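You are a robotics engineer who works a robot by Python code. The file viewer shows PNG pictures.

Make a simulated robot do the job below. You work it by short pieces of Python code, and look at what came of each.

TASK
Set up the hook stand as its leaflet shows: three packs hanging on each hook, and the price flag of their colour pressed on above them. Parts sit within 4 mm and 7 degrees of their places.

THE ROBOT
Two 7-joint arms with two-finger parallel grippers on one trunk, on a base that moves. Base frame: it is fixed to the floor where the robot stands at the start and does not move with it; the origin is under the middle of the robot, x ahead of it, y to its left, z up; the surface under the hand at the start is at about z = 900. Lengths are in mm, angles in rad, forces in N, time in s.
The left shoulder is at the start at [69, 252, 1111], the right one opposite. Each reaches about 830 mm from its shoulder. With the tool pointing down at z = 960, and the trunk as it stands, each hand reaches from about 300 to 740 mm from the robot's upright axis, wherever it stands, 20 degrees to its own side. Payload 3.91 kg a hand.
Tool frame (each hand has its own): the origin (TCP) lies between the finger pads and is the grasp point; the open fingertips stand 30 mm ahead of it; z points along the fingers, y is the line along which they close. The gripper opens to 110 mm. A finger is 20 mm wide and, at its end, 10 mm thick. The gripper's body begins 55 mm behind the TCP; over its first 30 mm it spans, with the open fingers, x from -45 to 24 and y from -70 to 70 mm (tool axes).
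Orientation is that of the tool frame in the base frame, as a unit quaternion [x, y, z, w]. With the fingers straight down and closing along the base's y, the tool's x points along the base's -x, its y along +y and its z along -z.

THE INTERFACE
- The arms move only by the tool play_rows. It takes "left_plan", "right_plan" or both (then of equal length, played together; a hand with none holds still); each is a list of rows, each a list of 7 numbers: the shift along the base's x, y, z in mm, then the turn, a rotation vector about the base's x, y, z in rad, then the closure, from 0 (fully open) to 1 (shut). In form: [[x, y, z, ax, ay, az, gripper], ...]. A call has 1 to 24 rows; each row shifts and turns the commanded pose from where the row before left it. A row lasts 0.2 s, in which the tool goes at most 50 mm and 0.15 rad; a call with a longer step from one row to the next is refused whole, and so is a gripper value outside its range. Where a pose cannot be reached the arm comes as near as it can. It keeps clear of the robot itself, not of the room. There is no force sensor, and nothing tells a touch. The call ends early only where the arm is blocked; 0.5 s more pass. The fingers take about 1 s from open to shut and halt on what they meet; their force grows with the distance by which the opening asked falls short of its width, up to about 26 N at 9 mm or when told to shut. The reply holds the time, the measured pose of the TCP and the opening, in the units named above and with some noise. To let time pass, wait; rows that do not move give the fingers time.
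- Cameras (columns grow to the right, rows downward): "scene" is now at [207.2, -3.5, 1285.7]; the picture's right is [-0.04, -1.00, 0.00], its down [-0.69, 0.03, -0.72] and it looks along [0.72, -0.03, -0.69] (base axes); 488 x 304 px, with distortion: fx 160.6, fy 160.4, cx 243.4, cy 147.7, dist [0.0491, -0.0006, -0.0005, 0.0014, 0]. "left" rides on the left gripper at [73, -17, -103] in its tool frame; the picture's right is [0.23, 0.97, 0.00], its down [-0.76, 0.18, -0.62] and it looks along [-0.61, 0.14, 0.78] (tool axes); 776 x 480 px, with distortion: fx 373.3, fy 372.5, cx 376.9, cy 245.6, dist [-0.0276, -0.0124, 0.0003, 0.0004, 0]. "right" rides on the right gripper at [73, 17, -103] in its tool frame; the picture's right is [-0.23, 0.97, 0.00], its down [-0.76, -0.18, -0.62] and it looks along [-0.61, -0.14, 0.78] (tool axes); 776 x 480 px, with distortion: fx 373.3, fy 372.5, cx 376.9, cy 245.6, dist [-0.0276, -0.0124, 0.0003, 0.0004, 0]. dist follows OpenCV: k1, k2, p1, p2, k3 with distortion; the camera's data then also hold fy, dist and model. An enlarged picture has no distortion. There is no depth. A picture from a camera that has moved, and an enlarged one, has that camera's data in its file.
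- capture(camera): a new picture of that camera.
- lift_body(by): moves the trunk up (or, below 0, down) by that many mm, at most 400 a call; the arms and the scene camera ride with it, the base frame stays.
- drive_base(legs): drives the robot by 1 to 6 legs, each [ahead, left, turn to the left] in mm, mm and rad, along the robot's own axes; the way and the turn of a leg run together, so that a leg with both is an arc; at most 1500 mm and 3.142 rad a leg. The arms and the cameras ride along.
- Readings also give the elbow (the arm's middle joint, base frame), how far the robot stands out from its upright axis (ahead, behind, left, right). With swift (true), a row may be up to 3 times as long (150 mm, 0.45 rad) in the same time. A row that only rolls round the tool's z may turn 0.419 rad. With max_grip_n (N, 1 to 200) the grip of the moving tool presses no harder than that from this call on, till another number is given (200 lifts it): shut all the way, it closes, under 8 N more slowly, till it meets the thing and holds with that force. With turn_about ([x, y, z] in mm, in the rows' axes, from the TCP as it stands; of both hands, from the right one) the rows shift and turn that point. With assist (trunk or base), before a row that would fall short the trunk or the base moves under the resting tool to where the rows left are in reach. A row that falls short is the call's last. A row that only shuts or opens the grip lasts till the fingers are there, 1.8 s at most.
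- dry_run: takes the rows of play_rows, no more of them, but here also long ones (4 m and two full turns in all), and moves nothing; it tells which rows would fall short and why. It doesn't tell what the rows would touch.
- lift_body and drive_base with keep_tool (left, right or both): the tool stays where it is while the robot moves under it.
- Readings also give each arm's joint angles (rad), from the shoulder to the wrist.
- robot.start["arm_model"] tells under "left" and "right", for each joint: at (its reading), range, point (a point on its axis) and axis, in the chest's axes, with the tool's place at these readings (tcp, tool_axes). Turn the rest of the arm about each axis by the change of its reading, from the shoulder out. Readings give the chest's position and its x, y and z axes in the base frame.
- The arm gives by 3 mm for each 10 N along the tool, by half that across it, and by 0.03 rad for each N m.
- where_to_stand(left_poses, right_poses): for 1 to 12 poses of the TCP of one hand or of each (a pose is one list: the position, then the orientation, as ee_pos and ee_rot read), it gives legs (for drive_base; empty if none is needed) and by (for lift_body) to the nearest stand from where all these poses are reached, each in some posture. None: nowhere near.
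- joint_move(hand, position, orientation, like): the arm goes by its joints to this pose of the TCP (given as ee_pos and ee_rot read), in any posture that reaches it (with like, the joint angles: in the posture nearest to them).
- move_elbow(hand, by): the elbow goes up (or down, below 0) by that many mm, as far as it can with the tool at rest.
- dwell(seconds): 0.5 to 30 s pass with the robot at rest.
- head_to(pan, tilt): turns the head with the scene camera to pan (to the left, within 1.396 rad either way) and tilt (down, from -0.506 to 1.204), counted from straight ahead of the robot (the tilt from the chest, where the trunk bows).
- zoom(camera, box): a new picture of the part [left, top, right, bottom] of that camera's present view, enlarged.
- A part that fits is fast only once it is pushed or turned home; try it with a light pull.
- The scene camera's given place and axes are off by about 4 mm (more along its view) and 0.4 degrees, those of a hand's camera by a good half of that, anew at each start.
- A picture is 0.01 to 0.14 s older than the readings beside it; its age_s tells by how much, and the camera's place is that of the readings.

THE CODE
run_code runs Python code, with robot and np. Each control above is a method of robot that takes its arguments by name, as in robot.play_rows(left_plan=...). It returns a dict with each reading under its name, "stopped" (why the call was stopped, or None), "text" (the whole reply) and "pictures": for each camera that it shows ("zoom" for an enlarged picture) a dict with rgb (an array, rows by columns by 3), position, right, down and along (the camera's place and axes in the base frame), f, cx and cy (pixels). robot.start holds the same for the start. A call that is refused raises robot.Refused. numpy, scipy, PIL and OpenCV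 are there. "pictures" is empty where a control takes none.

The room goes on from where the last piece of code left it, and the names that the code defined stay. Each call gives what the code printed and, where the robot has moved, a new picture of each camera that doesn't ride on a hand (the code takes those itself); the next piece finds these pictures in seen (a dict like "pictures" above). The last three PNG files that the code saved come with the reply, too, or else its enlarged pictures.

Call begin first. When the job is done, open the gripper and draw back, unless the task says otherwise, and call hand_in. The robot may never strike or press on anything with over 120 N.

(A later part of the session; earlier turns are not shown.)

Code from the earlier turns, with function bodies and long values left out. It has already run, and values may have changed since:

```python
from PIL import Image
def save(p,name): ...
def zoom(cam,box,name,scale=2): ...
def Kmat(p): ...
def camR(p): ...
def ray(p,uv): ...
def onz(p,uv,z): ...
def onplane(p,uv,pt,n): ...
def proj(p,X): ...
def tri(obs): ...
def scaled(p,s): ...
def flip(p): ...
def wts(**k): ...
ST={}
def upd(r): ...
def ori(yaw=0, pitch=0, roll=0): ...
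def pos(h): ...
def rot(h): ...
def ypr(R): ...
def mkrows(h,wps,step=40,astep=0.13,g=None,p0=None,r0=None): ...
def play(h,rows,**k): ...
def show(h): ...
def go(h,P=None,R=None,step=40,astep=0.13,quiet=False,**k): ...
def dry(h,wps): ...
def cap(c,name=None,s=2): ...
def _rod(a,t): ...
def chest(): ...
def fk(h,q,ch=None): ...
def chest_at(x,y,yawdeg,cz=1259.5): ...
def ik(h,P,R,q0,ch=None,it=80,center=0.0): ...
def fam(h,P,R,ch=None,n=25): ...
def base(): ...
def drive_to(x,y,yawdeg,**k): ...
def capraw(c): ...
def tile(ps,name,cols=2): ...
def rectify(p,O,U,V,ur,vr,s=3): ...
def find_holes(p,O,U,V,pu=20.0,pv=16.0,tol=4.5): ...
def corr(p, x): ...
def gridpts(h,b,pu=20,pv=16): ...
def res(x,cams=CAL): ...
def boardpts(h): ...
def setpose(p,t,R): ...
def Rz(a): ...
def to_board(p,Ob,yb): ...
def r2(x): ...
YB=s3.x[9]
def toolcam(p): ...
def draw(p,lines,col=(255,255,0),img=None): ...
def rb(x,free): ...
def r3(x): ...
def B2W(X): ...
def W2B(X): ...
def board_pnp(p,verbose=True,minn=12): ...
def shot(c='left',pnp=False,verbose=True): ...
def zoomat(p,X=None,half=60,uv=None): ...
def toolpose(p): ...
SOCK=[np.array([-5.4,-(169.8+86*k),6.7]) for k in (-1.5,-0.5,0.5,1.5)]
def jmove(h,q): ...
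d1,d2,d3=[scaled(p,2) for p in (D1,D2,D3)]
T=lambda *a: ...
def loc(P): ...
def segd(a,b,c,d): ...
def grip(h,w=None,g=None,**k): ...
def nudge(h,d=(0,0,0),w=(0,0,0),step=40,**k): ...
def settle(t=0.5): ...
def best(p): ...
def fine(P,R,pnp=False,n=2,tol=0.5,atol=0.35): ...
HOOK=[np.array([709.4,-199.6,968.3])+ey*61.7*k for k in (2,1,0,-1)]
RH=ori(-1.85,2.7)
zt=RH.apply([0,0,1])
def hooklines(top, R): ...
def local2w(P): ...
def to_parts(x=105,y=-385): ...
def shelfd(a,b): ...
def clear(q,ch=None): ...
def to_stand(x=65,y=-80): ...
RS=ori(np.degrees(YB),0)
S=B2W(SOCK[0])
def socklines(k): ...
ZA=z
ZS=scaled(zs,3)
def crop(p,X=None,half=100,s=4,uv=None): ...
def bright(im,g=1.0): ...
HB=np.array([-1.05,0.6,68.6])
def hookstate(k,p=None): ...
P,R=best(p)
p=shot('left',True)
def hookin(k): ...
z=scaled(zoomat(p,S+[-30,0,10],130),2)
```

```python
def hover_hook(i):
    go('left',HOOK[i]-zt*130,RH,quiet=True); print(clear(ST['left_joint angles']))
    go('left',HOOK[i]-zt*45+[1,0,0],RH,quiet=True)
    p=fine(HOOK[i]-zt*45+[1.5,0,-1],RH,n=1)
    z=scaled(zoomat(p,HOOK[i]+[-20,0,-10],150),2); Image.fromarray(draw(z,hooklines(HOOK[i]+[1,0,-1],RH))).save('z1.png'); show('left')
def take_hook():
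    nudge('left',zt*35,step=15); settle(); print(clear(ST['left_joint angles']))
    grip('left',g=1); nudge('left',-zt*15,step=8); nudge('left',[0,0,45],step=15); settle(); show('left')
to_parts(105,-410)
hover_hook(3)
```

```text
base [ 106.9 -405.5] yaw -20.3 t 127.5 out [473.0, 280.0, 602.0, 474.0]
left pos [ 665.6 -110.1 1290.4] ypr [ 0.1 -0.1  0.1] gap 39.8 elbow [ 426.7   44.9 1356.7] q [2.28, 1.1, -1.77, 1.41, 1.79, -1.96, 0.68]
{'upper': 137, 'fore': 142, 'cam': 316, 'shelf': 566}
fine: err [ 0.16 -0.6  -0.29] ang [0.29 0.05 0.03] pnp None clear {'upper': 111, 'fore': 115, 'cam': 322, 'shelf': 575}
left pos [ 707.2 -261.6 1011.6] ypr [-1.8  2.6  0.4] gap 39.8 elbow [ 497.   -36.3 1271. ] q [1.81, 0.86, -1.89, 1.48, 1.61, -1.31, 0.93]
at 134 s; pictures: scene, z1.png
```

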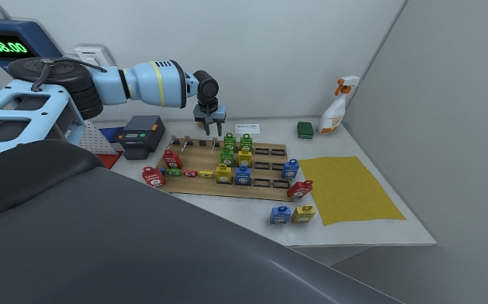

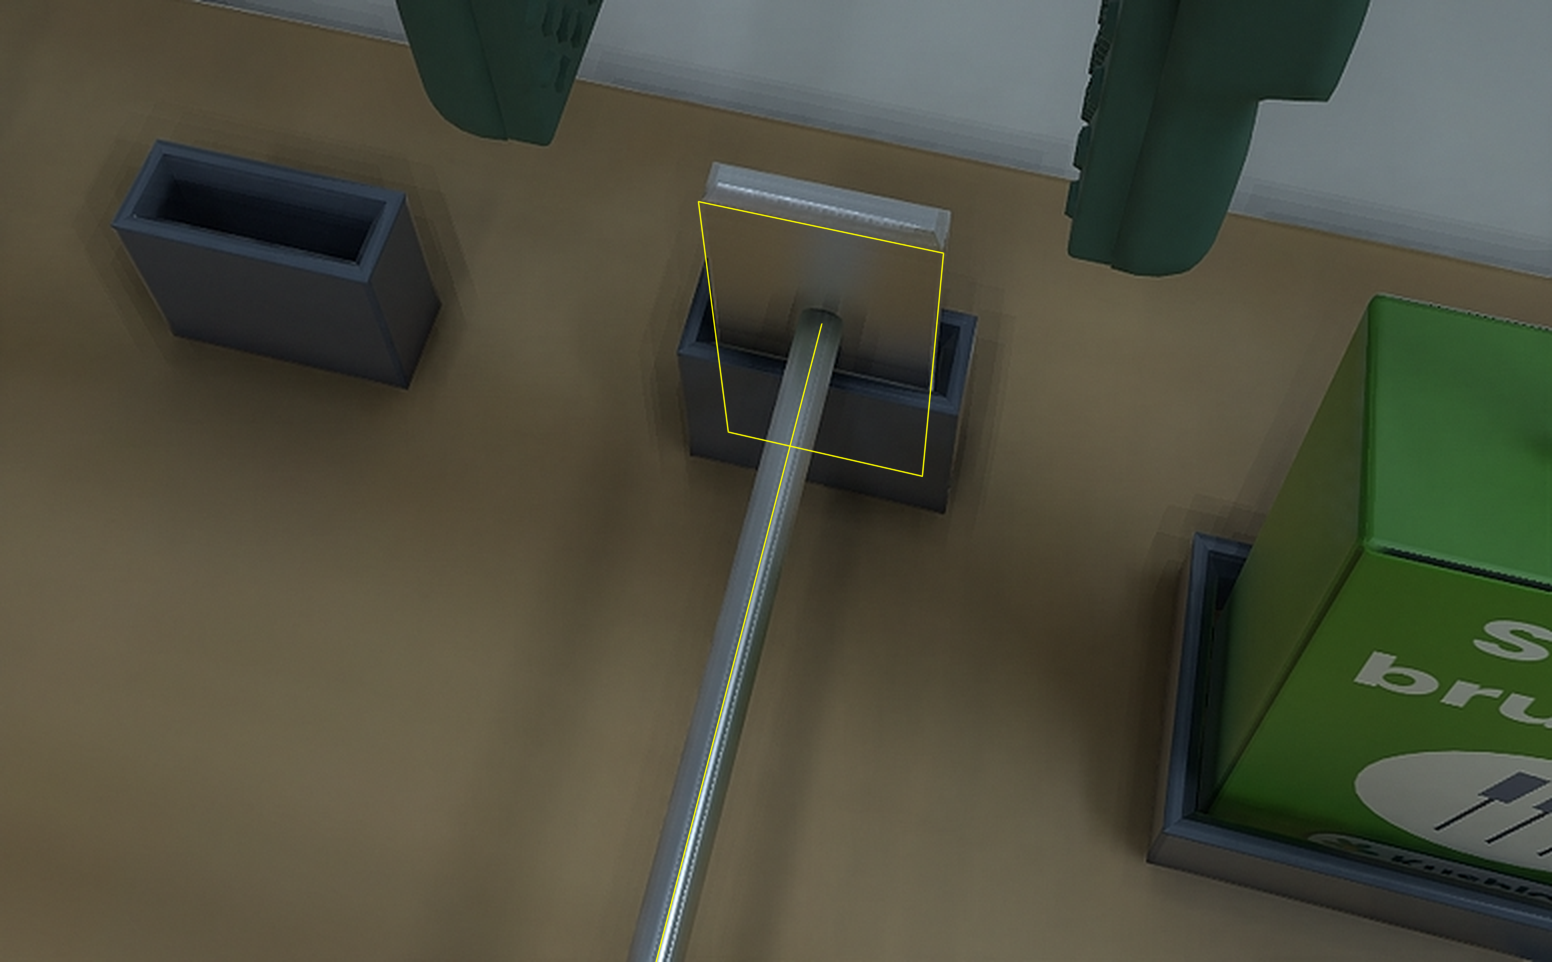

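```python
def scene_shot(X,half=24,ref=None):
    s=shot('scene'); zs=zoomat(s,B2W([0,-170,-30]) if ref is None else ref,56); zs,ok=board_pnp(zs,False)
    s2=setpose(s,zs['position'],camR(zs)); s2['pnp']=ok
    return (scaled(zoomat(s2,X,half),3) if X is not None else None),s2
def hover_socket(k):
    global S,ZA,ZS,P,R
    S=B2W(SOCK[k]); go('left',[S[0]-5,min(S[1],380),1200],RS,quiet=True); go('left',S+[0,0,90],RS,quiet=True)
    p=fine(S-RS.apply(HB)+[0,0,6],RS,pnp=True); P,R=best(p)
    ZA=scaled(zoomat(p,S+[0,0,20],90),2); ZS,s=scene_shot(S+[0,0,10])
    L=hooklines(P+R.apply(HB-[0,0,57]),R)
    a=crop(ZA,S+[0,0,8],(380,300),1); b=crop(ZS,S+[0,0,8],(190,150),2); b['rgb']=bright(b['rgb'])
    tile([draw(c,socklines(k),(0,255,255),draw(c,L)) for c in (a,b)],'t.png'); hookstate(k,p); return a,b
take_hook(); to_stand(); a,b=hover_socket(1)
```

```text
{'upper': 99, 'fore': 102, 'cam': 329, 'shelf': 580}
left pos [ 706.  -260.6 1036.9] ypr [-2.   2.8 -0.2] gap 21.3 elbow [ 494.2  -32.8 1277.5] q [1.85, 0.88, -1.87, 1.5, 1.64, -1.35, 0.93]
base [ 63.6 -84.8] yaw -20.2 t 144.3 out [476.0, 280.0, 603.0, 474.0]
left pos [ 626.4  215.  1289.4] ypr [-0.1  0.2  0.3] gap 21.3 elbow [ 388.5  363.7 1350.6] q [2.31, 1.11, -1.73, 1.41, 1.77, -1.98, 0.67]
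fine: err [-0.1   0.13 -0.09] ang [ 0.33  0.16 -0.02] pnp True clear {'upper': 137, 'fore': 130, 'cam': 174, 'shelf': 153}
bottom rel socket [-0.29  0.53  5.91] ypr [-0.1  -0.16  0.33] pnp True gap 21.3
at 150 s; pictures: scene, t.png
```

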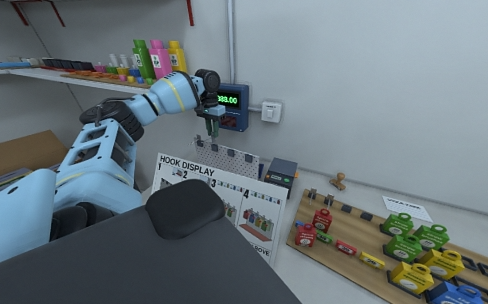

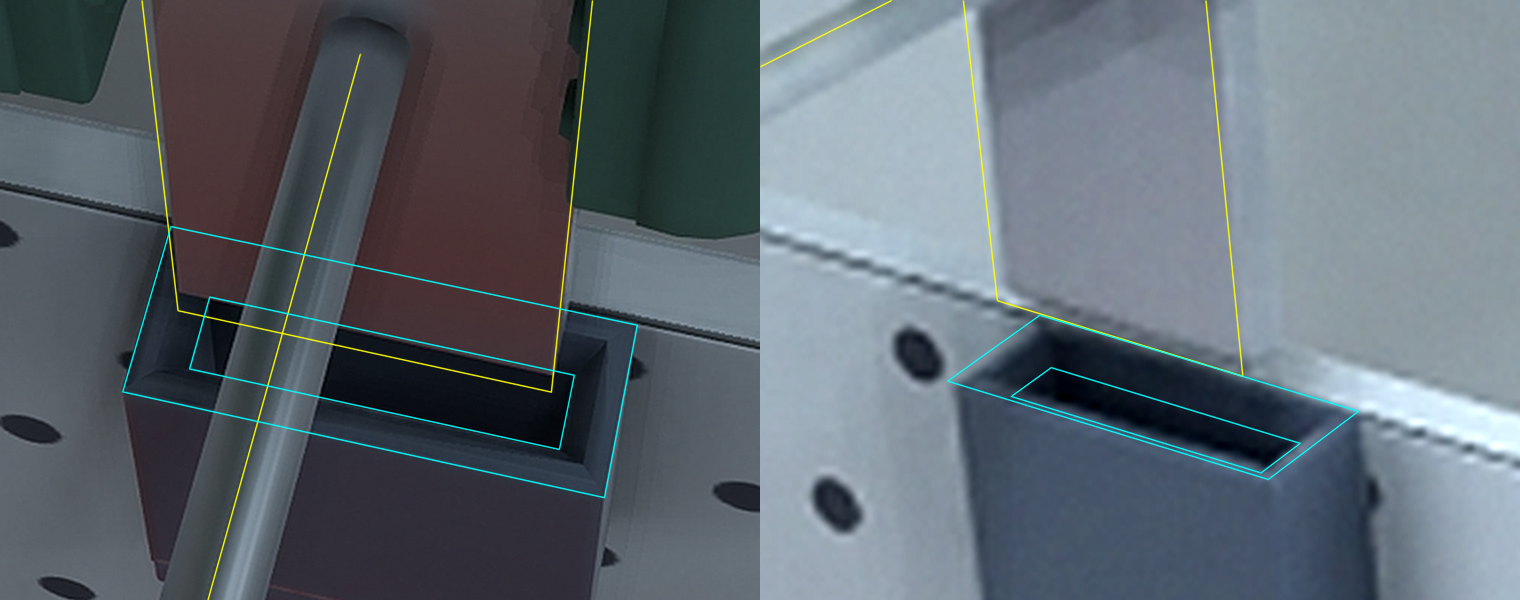

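```python
def set_hb(k,aL,aR,bL,bR):
    global HB
    XL,e1=tri([(a,aL),(b,(bL[0]-760,bL[1]))]); XR,e2=tri([(a,aR),(b,(bR[0]-760,bR[1]))])
    HB=R.inv().apply((XL+XR)/2-P)+[-2,0,0]
    with np.printoptions(precision=2): print('HB',HB,e1,e2,'width',np.linalg.norm(XL-XR))
def insert_hook(k):
    S=B2W(SOCK[k]); p=hookstate(k); P,R=best(p); d=W2B(P+R.apply(HB))-SOCK[k]
    nudge('left',[-d[0],-d[1],3-d[2]]); settle(); p=hookstate(k); P,R=best(p); d=W2B(P+R.apply(HB))-SOCK[k]
    nudge('left',[-d[0],-d[1],0]); nudge('left',[0,0,-7-d[2]],step=4); settle(); p=hookstate(k); P,R=best(p); d=W2B(P+R.apply(HB))-SOCK[k]
    if d[2]>-5.5: print('not going in'); return False
    nudge('left',[-d[0],0,-25-d[2]],step=4); settle(); hookstate(k)
    for i in range(2): nudge('left',[0,0,-3]); settle(); p=hookstate(k)
    P,R=best(p); d=W2B(P+R.apply(HB))-SOCK[k]
    z=scaled(zoomat(p,S+[0,0,10],110),2); Image.fromarray(draw(z,hooklines(P+R.apply(HB-[0,0,57]),R))).save('z1.png')
    if d[2]>-25.5: print('not home'); return False
    nudge('left',[0,0,3]); grip('left',40); nudge('left',[0,0,45],step=15); go('left',[610,min(S[1],380),1190],RS); return True
set_hb(1,(176,291),(551,370),(1011,288),(1243,358))
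insert_hook(1)
```

```text
HB [-2.08  0.81 67.98] [0.35 0.35] [0.1 0.1] width 21.922239537254256
bottom rel socket [0.74 0.73 6.53] ypr [-0.1  -0.16  0.33] pnp True gap 21.3
bottom rel socket [-0.11  0.27  3.33] ypr [-0.11 -0.15  0.31] pnp True gap 21.3
bottom rel socket [ 0.27 -0.08 -7.46] ypr [-0.01 -0.05  0.3 ] pnp True gap 21.3
bottom rel socket [  0.23   0.06 -24.34] ypr [-0.04 -0.05  0.32] pnp True gap 21.3
bottom rel socket [  0.21   0.09 -27.16] ypr [-0.05 -0.03  0.3 ] pnp True gap 21.3
bottom rel socket [  0.19   0.05 -27.22] ypr [-0.03  0.09  0.3 ] pnp True gap 21.3
left pos [ 609.5  359.6 1189.9] ypr [-0.1  0.1 -0.2] gap 40.0 elbow [ 326.   437.6 1288.1] q [2.14, 1.44, -1.7, 1.45, 1.59, -1.88, 0.35]
at 160 s; pictures: scene, z1.png
```

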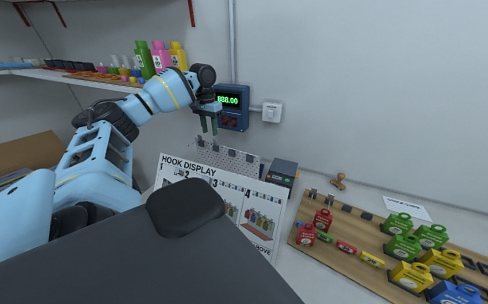

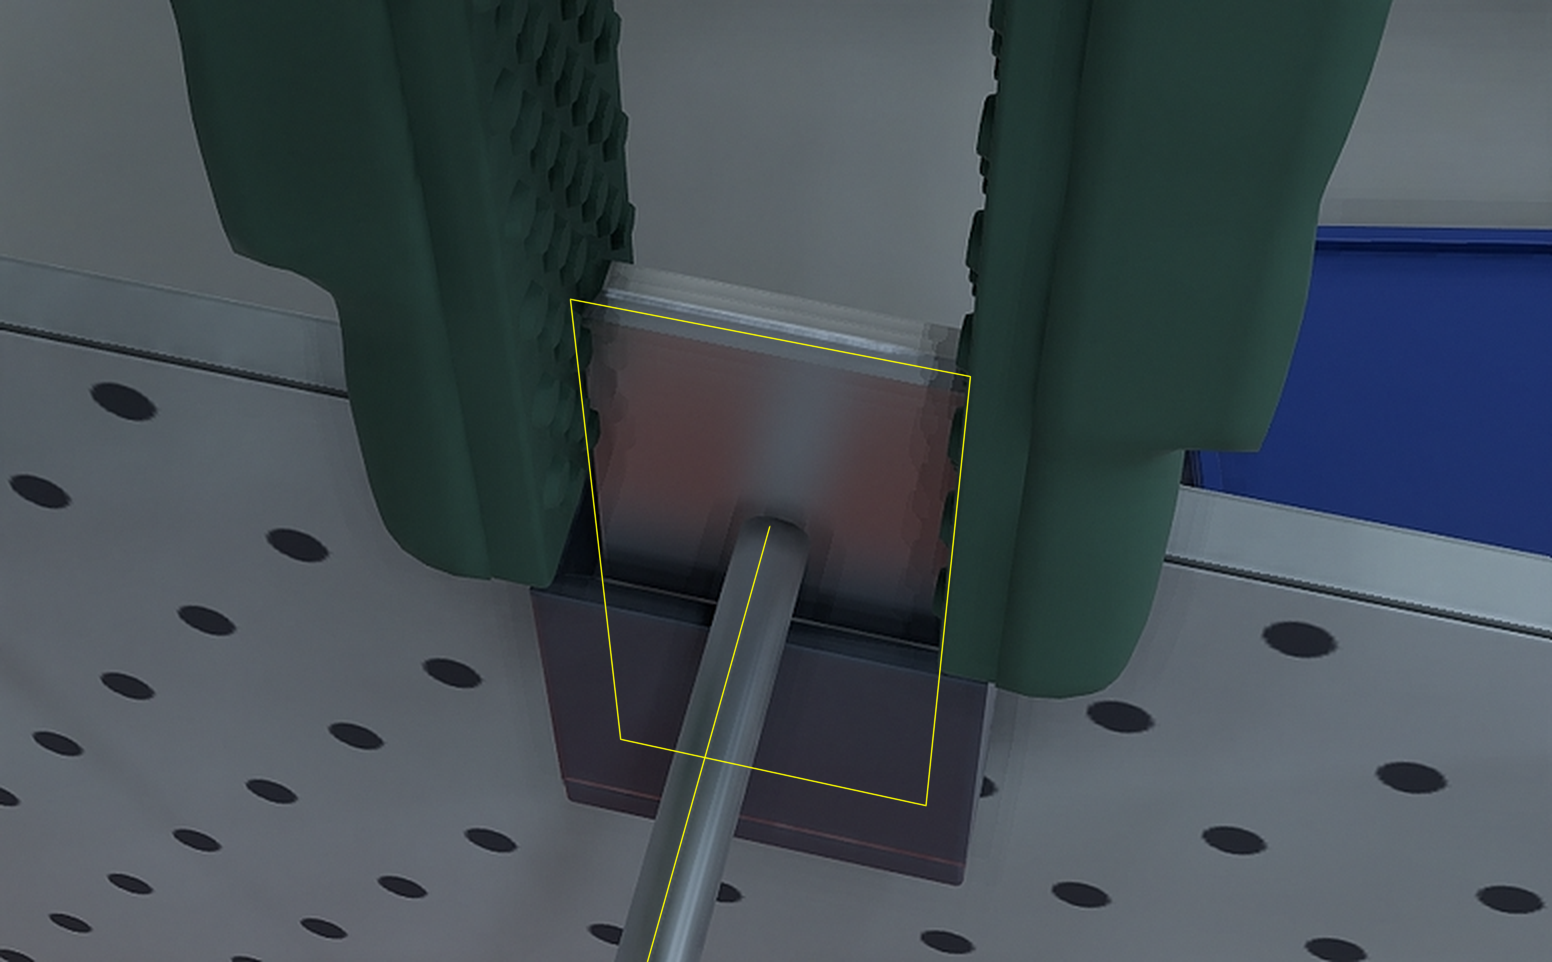

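```python
to_parts(110,-410)
go('left',HOOK[1]-zt*130,RH); print(clear(ST['left_joint angles']))
upd(robot.move_elbow(hand='left',by=45)); show('left'); print(clear(ST['left_joint angles']))
hover_hook(1)
```

```text
base [ 105.7 -408.3] yaw -20.1 t 164.8 out [475.0, 280.0, 601.0, 474.0]
left pos [ 672.3 -112.4 1288.8] ypr [-0.1 -0.   0. ] gap 40.0 elbow [ 444.3   36.7 1340.9] q [2.2, 1.11, -1.6, 1.41, 1.73, -2.02, 0.68]
left pos [ 704.2 -138.  1098.3] ypr [-1.7  2.4  0.2] gap 40.0 elbow [ 448.8   42.1 1278.6] q [1.85, 1.16, -1.69, 1.55, 1.6, -1.56, 0.7]
{'upper': 111, 'fore': 111, 'cam': 225, 'shelf': 501}
left pos [ 704.8 -139.8 1098. ] ypr [-1.7  2.8 -0.2] gap 40.0 elbow [ 447.2   40.3 1323.5] q [2.23, 1.11, -2.2, 1.57, 1.77, -1.39, 0.69]
{'upper': 154, 'fore': 153, 'cam': 221, 'shelf': 505}
{'upper': 153, 'fore': 153, 'cam': 221, 'shelf': 504}
fine: err [-0.15 -0.99 -0.15] ang [-0.08 -0.02  0.15] pnp None clear {'upper': 119, 'fore': 114, 'cam': 231, 'shelf': 512}
left pos [ 710.8 -138.9 1012.4] ypr [-1.7  2.8 -0.1] gap 40.0 elbow [ 458.2   31.1 1290. ] q [1.97, 1.1, -2.12, 1.51, 1.68, -1.23, 0.69]
at 172 s; pictures: scene, z1.png
```

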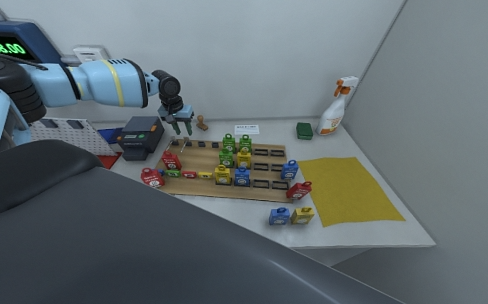

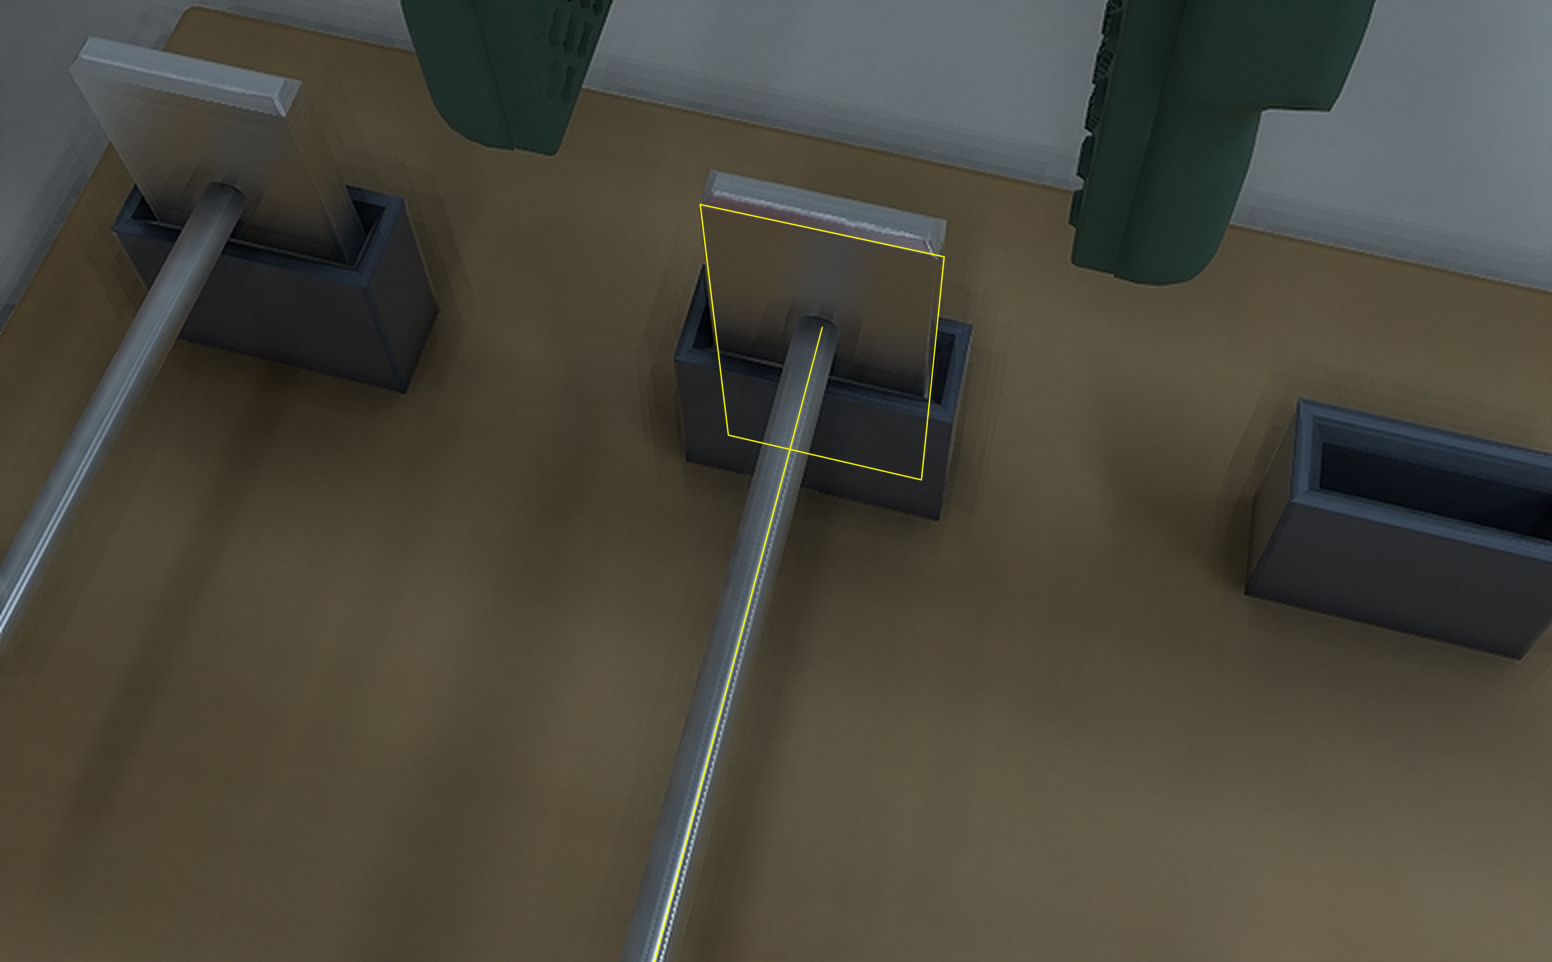

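```python
upd(robot.move_elbow(hand='left',by=20)); fine(HOOK[1]-zt*45+[1.5,0,-1],RH,n=1)
take_hook(); to_stand(); a,b=hover_socket(2)
```

```text
fine: err [ 0.37  0.09 -0.36] ang [-0.14 -0.03  0.16] pnp None clear {'upper': 138, 'fore': 130, 'cam': 231, 'shelf': 519}
{'upper': 114, 'fore': 106, 'cam': 243, 'shelf': 520}
left pos [ 712.7 -136.8 1037.2] ypr [-1.7  2.8 -0.1] gap 20.9 elbow [ 452.9   36.4 1294.1] q [1.99, 1.11, -2.08, 1.51, 1.69, -1.3, 0.68]
base [ 66.9 -85.5] yaw -20.1 t 184.7 out [470.0, 280.0, 604.0, 475.0]
left pos [ 626.8  220.4 1290.2] ypr [-0.  -0.2  0. ] gap 20.9 elbow [ 382.3  369.9 1368.3] q [2.4, 1.1, -1.92, 1.42, 1.84, -1.92, 0.66]
fine: err [-0.24 -0.49  0.38] ang [ 0.18 -0.24  0.09] pnp True clear {'upper': 151, 'fore': 149, 'cam': 162, 'shelf': 195}
bottom rel socket [ 0.03 -0.28  6.39] ypr [0.01 0.23 0.18] pnp True gap 20.9
at 190 s; pictures: scene, t.png
```

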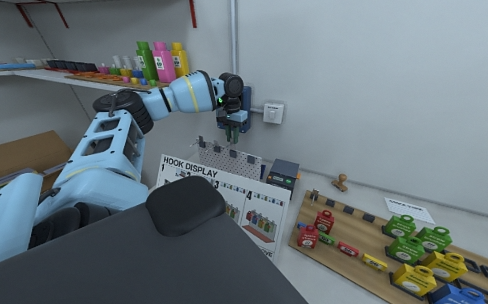

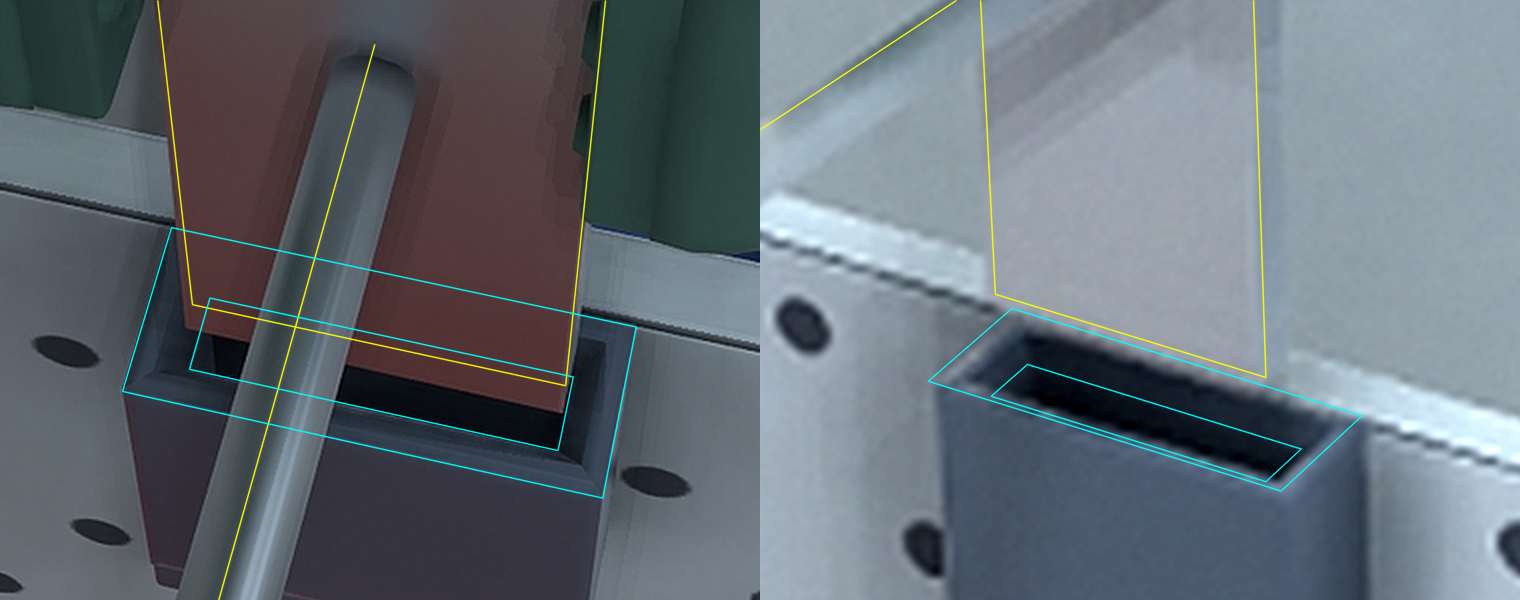

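```python
def set_hb_z(aL,aR,z=68.6):
    global HB
    n=R.apply([0,0,1]); X=onplane(a,[aL,aR],P+n*z,n); HB=R.inv().apply(X.mean(0)-P)+[-2,0,0]
    with np.printoptions(precision=2): print('HB',HB,'width',np.linalg.norm(X[0]-X[1]))
set_hb_z((186,327),(562,411)); insert_hook(2)
```

```text
HB [-0.85  0.8  68.6 ] width 22.172422806541608
bottom rel socket [-1.19 -0.29  5.76] ypr [0.01 0.24 0.18] pnp True gap 20.9
bottom rel socket [-0.11  0.19  3.25] ypr [-0.    0.23  0.19] pnp True gap 20.9
bottom rel socket [ 0.53 -0.14 -7.14] ypr [0.04 0.46 0.26] pnp True gap 20.9
bottom rel socket [  0.49   0.02 -24.47] ypr [0.03 0.49 0.32] pnp True gap 20.9
bottom rel socket [  0.47   0.04 -27.61] ypr [0.04 0.5  0.29] pnp True gap 20.9
bottom rel socket [  0.49   0.   -28.18] ypr [0.05 0.59 0.26] pnp True gap 20.9
left pos [ 610.1  272.2 1191.1] ypr [ 0.1  0.2 -0.1] gap 39.8 elbow [ 352.4  421.9 1304.1] q [2.28, 1.36, -1.88, 1.63, 1.7, -1.81, 0.62]
at 200 s; pictures: scene, z1.png
```

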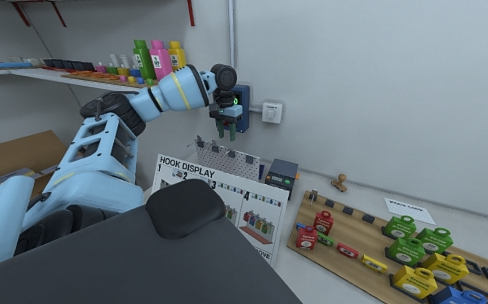

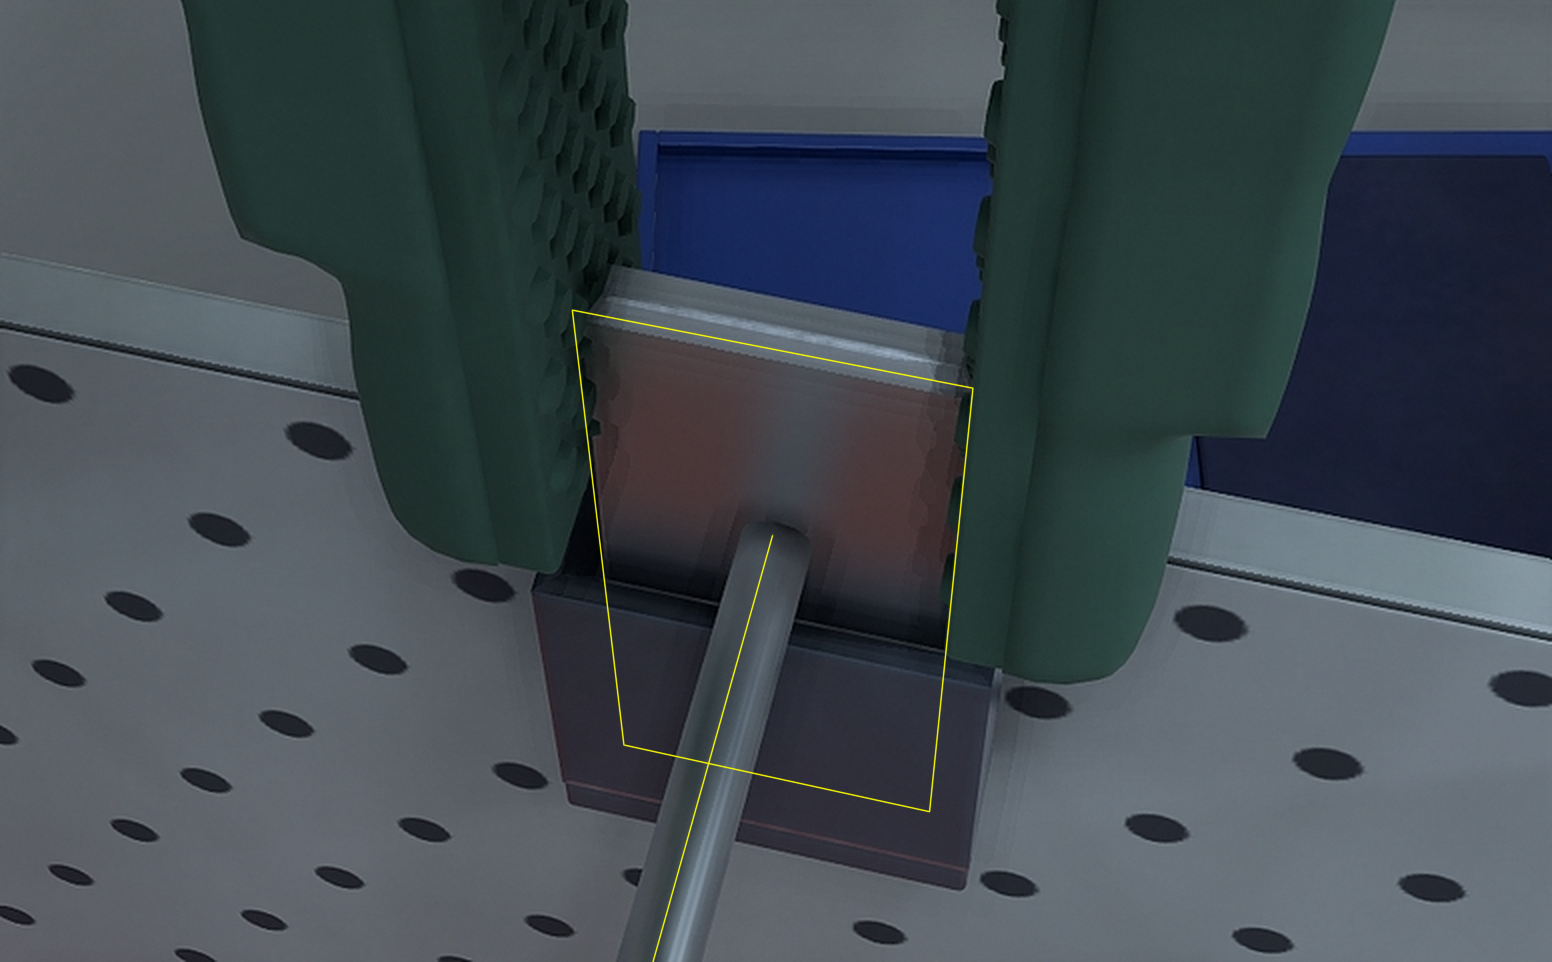

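```python
to_parts(115,-415)
go('left',HOOK[0]-zt*150,RH); print(clear(ST['left_joint angles']))
upd(robot.move_elbow(hand='left',by=50)); show('left'); print(clear(ST['left_joint angles']))
p=shot('left'); save(scaled(p,2),'l.png')
print('printer',tri([(d1,(218,410)),(d2,(97,466))]), tri([(d2,(406,483)),(d3,(558,360))]))
```

```text
base [ 119.6 -409.6] yaw -20.2 t 205.2 out [472.0, 280.0, 603.0, 474.0]
left pos [ 681.  -112.8 1290.4] ypr [-0.2 -0.1 -0. ] gap 39.8 elbow [ 441.2   40.6 1359.4] q [2.32, 1.1, -1.78, 1.42, 1.8, -1.96, 0.68]
left pos [ 706.6  -76.5 1117.5] ypr [-1.8  2.7  0.3] gap 39.8 elbow [ 424.4   74.  1292.6] q [2.06, 1.27, -1.89, 1.55, 1.64, -1.57, 0.58]
{'upper': 128, 'fore': 127, 'cam': 193, 'shelf': 476}
left pos [ 706.9  -76.9 1117.6] ypr [-1.8  2.9  0.2] gap 39.8 elbow [ 425.9   61.3 1341.9] q [2.43, 1.18, -2.42, 1.54, 1.81, -1.4, 0.55]
{'upper': 172, 'fore': 168, 'cam': 195, 'shelf': 486}
printer (array([707.7, 118.8, 990.8]), array([0., 0.])) (array([731.1,   1.3, 989.4]), array([3., 3.]))
at 209 s; pictures: scene, l.png
```

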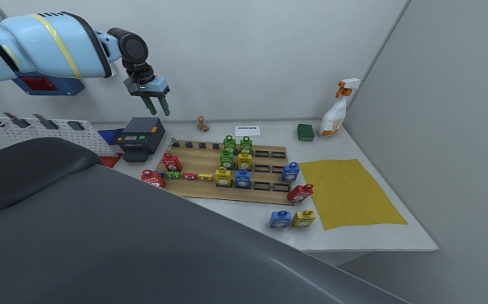

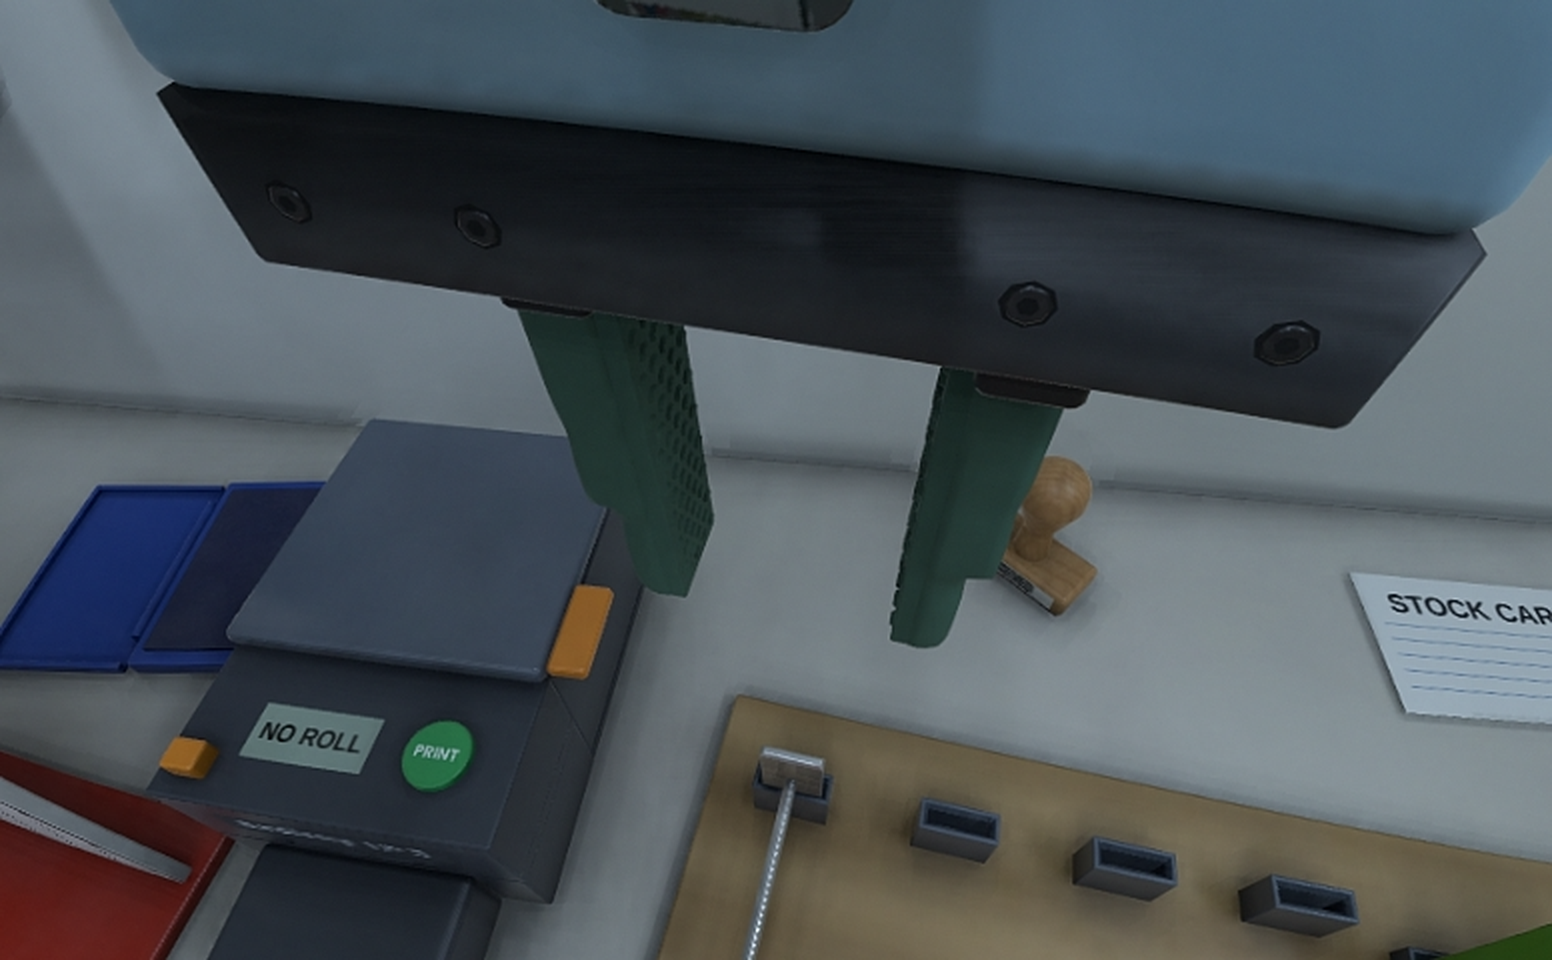

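```python
hover_hook(0)
upd(robot.move_elbow(hand='left',by=25)); p=fine(HOOK[0]-zt*45+[1.5,0,-1],RH,n=1); show('left')
```

```text
{'upper': 163, 'fore': 156, 'cam': 190, 'shelf': 484}
fine: err [ 0.87 -0.88 -0.77] ang [-0.18  0.02  0.04] pnp None clear {'upper': 115, 'fore': 106, 'cam': 202, 'shelf': 485}
left pos [ 713.5  -76.5 1011.4] ypr [-1.7  2.8 -0.2] gap 39.8 elbow [ 440.4   63.  1284. ] q [1.99, 1.22, -2.14, 1.5, 1.67, -1.25, 0.56]
fine: err [-0.95  0.57 -0.16] ang [ 0.44 -0.01  0.1 ] pnp None clear {'upper': 138, 'fore': 125, 'cam': 200, 'shelf': 490}
left pos [ 712.4  -75.6 1012.2] ypr [-1.7  2.7  0.5] gap 39.8 elbow [ 443.8   57.3 1308.9] q [2.18, 1.17, -2.41, 1.52, 1.76, -1.16, 0.56]
at 216 s; pictures: scene, z1.png
```

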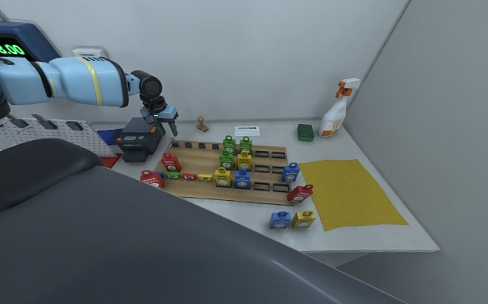

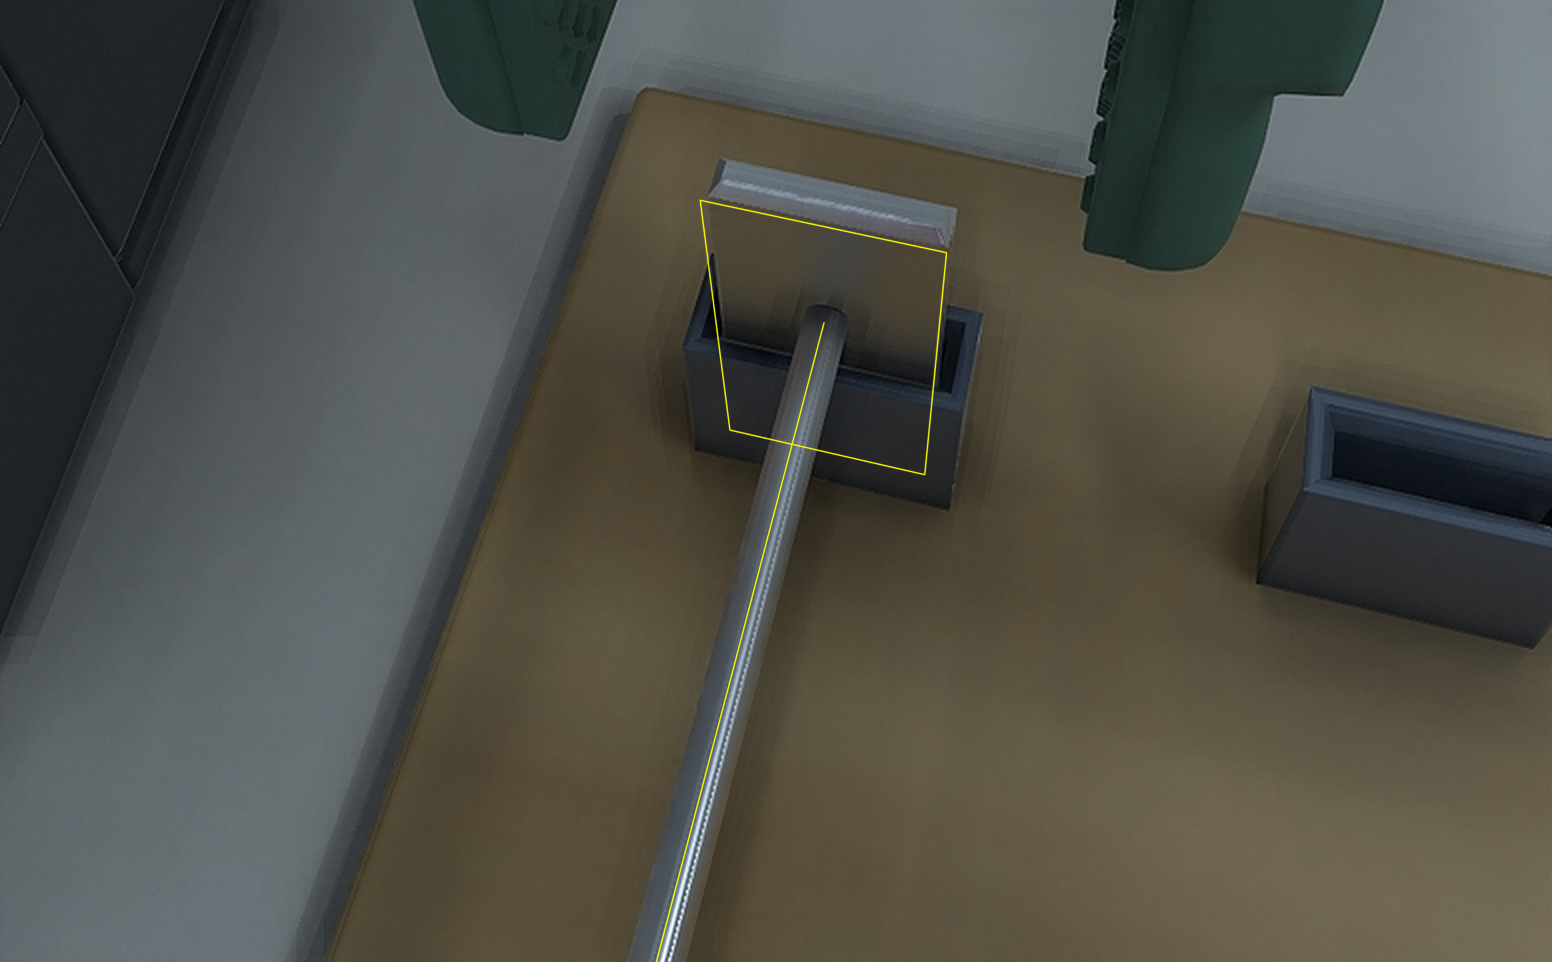

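```python
nudge('left',[1,-0.7,0]); take_hook(); to_stand(); a,b=hover_socket(3)
```

```text
{'upper': 113, 'fore': 102, 'cam': 214, 'shelf': 491}
left pos [ 713.7  -76.5 1037.3] ypr [-1.7  2.7  0.5] gap 21.0 elbow [ 438.3   62.4 1290.4] q [2.04, 1.23, -2.13, 1.51, 1.67, -1.31, 0.56]
base [ 62.8 -84.8] yaw -20.0 t 226.6 out [472.0, 280.0, 604.0, 475.0]
left pos [ 622.2  220.1 1289.6] ypr [ 0.2 -0.1 -0.5] gap 21.0 elbow [ 379.8  373.  1368. ] q [2.42, 1.1, -1.92, 1.42, 1.85, -1.91, 0.66]
fine: err [ 0.76 -0.06  0.26] ang [ 0.01  0.08 -0.05] pnp True clear {'upper': 162, 'fore': 163, 'cam': 159, 'shelf': 215}
bottom rel socket [ 0.67 -0.04  6.26] ypr [-0.13 -0.08  0.01] pnp True gap 21.0
at 232 s; pictures: scene, t.png
```

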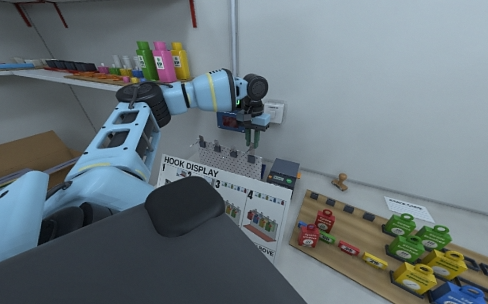

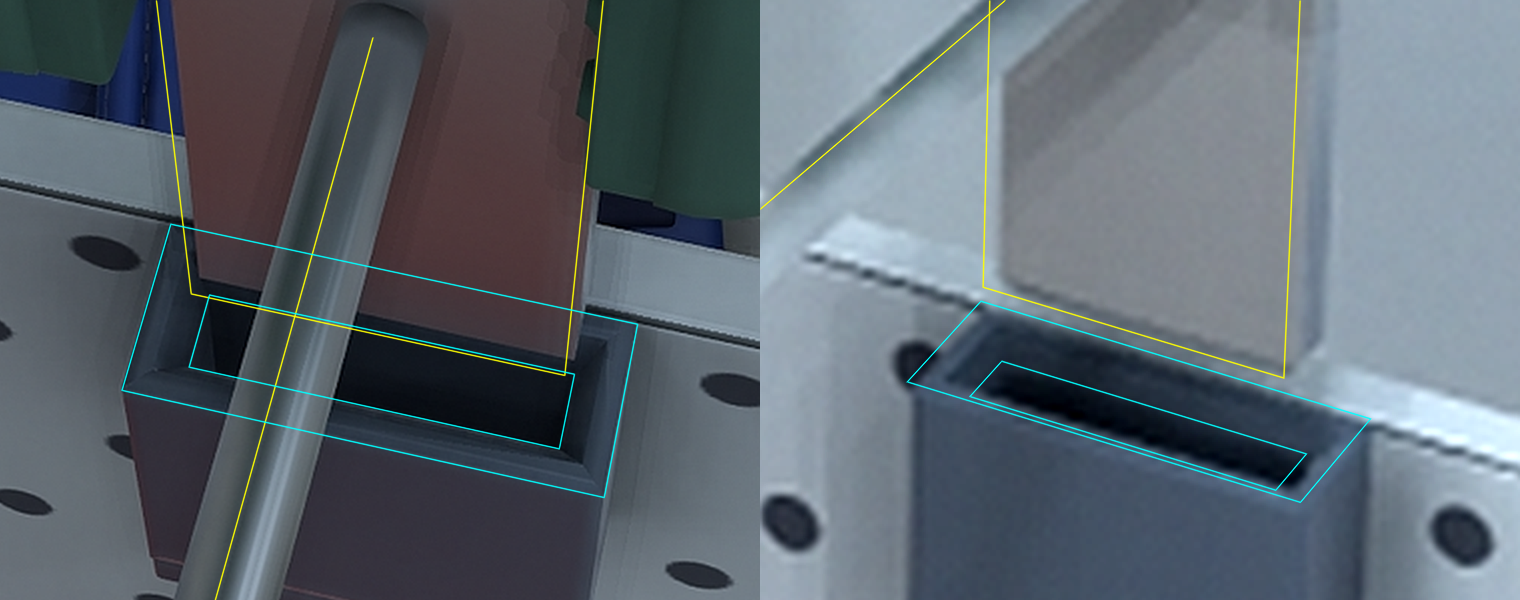

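```python
set_hb(3,(199,277),(572,360),(1001,279),(1295,368)); insert_hook(3)
grip('left',110); go('left',[545,230,1215],ori(0,5)); settle(); E1=shot('left',True); save(scaled(E1,2),'l.png')
```

```text
HB [-1.9   0.41 68.43] [0.28 0.28] [0.07 0.07] width 21.8903163258723
bottom rel socket [ 1.72 -0.43  6.43] ypr [-0.13 -0.08  0.01] pnp True gap 21.0
bottom rel socket [-0.79 -0.51  2.71] ypr [-0.11 -0.08  0.04] pnp True gap 21.0
bottom rel socket [ 0.31 -0.28 -6.53] ypr [-0.09  0.17  0.09] pnp True gap 21.0
bottom rel socket [  0.24  -0.05 -24.41] ypr [-0.08  0.53 -0.02] pnp True gap 21.0
bottom rel socket [  0.22  -0.27 -27.57] ypr [-0.08  0.43  0.06] pnp True gap 21.0
bottom rel socket [  0.23  -0.34 -27.61] ypr [-0.02  0.64 -0.04] pnp True gap 21.0
left pos [ 610.1  185.8 1189. ] ypr [-0.  -0.   0.1] gap 39.9 elbow [ 381.2  385.2 1333.4] q [2.25, 1.17, -1.94, 1.67, 1.79, -1.7, 0.82]
left pos [ 545.3  229.7 1215.1] ypr [-0.   5.  -0.3] gap 110.0 elbow [ 323.1  438.3 1300.6] q [2.36, 1.42, -1.86, 1.94, 1.74, -1.83, 0.87]
pnp n 129 shift [-0.03 -0.58  0.39] rms 0.06
at 246 s; pictures: scene, z1.png, l.png
```

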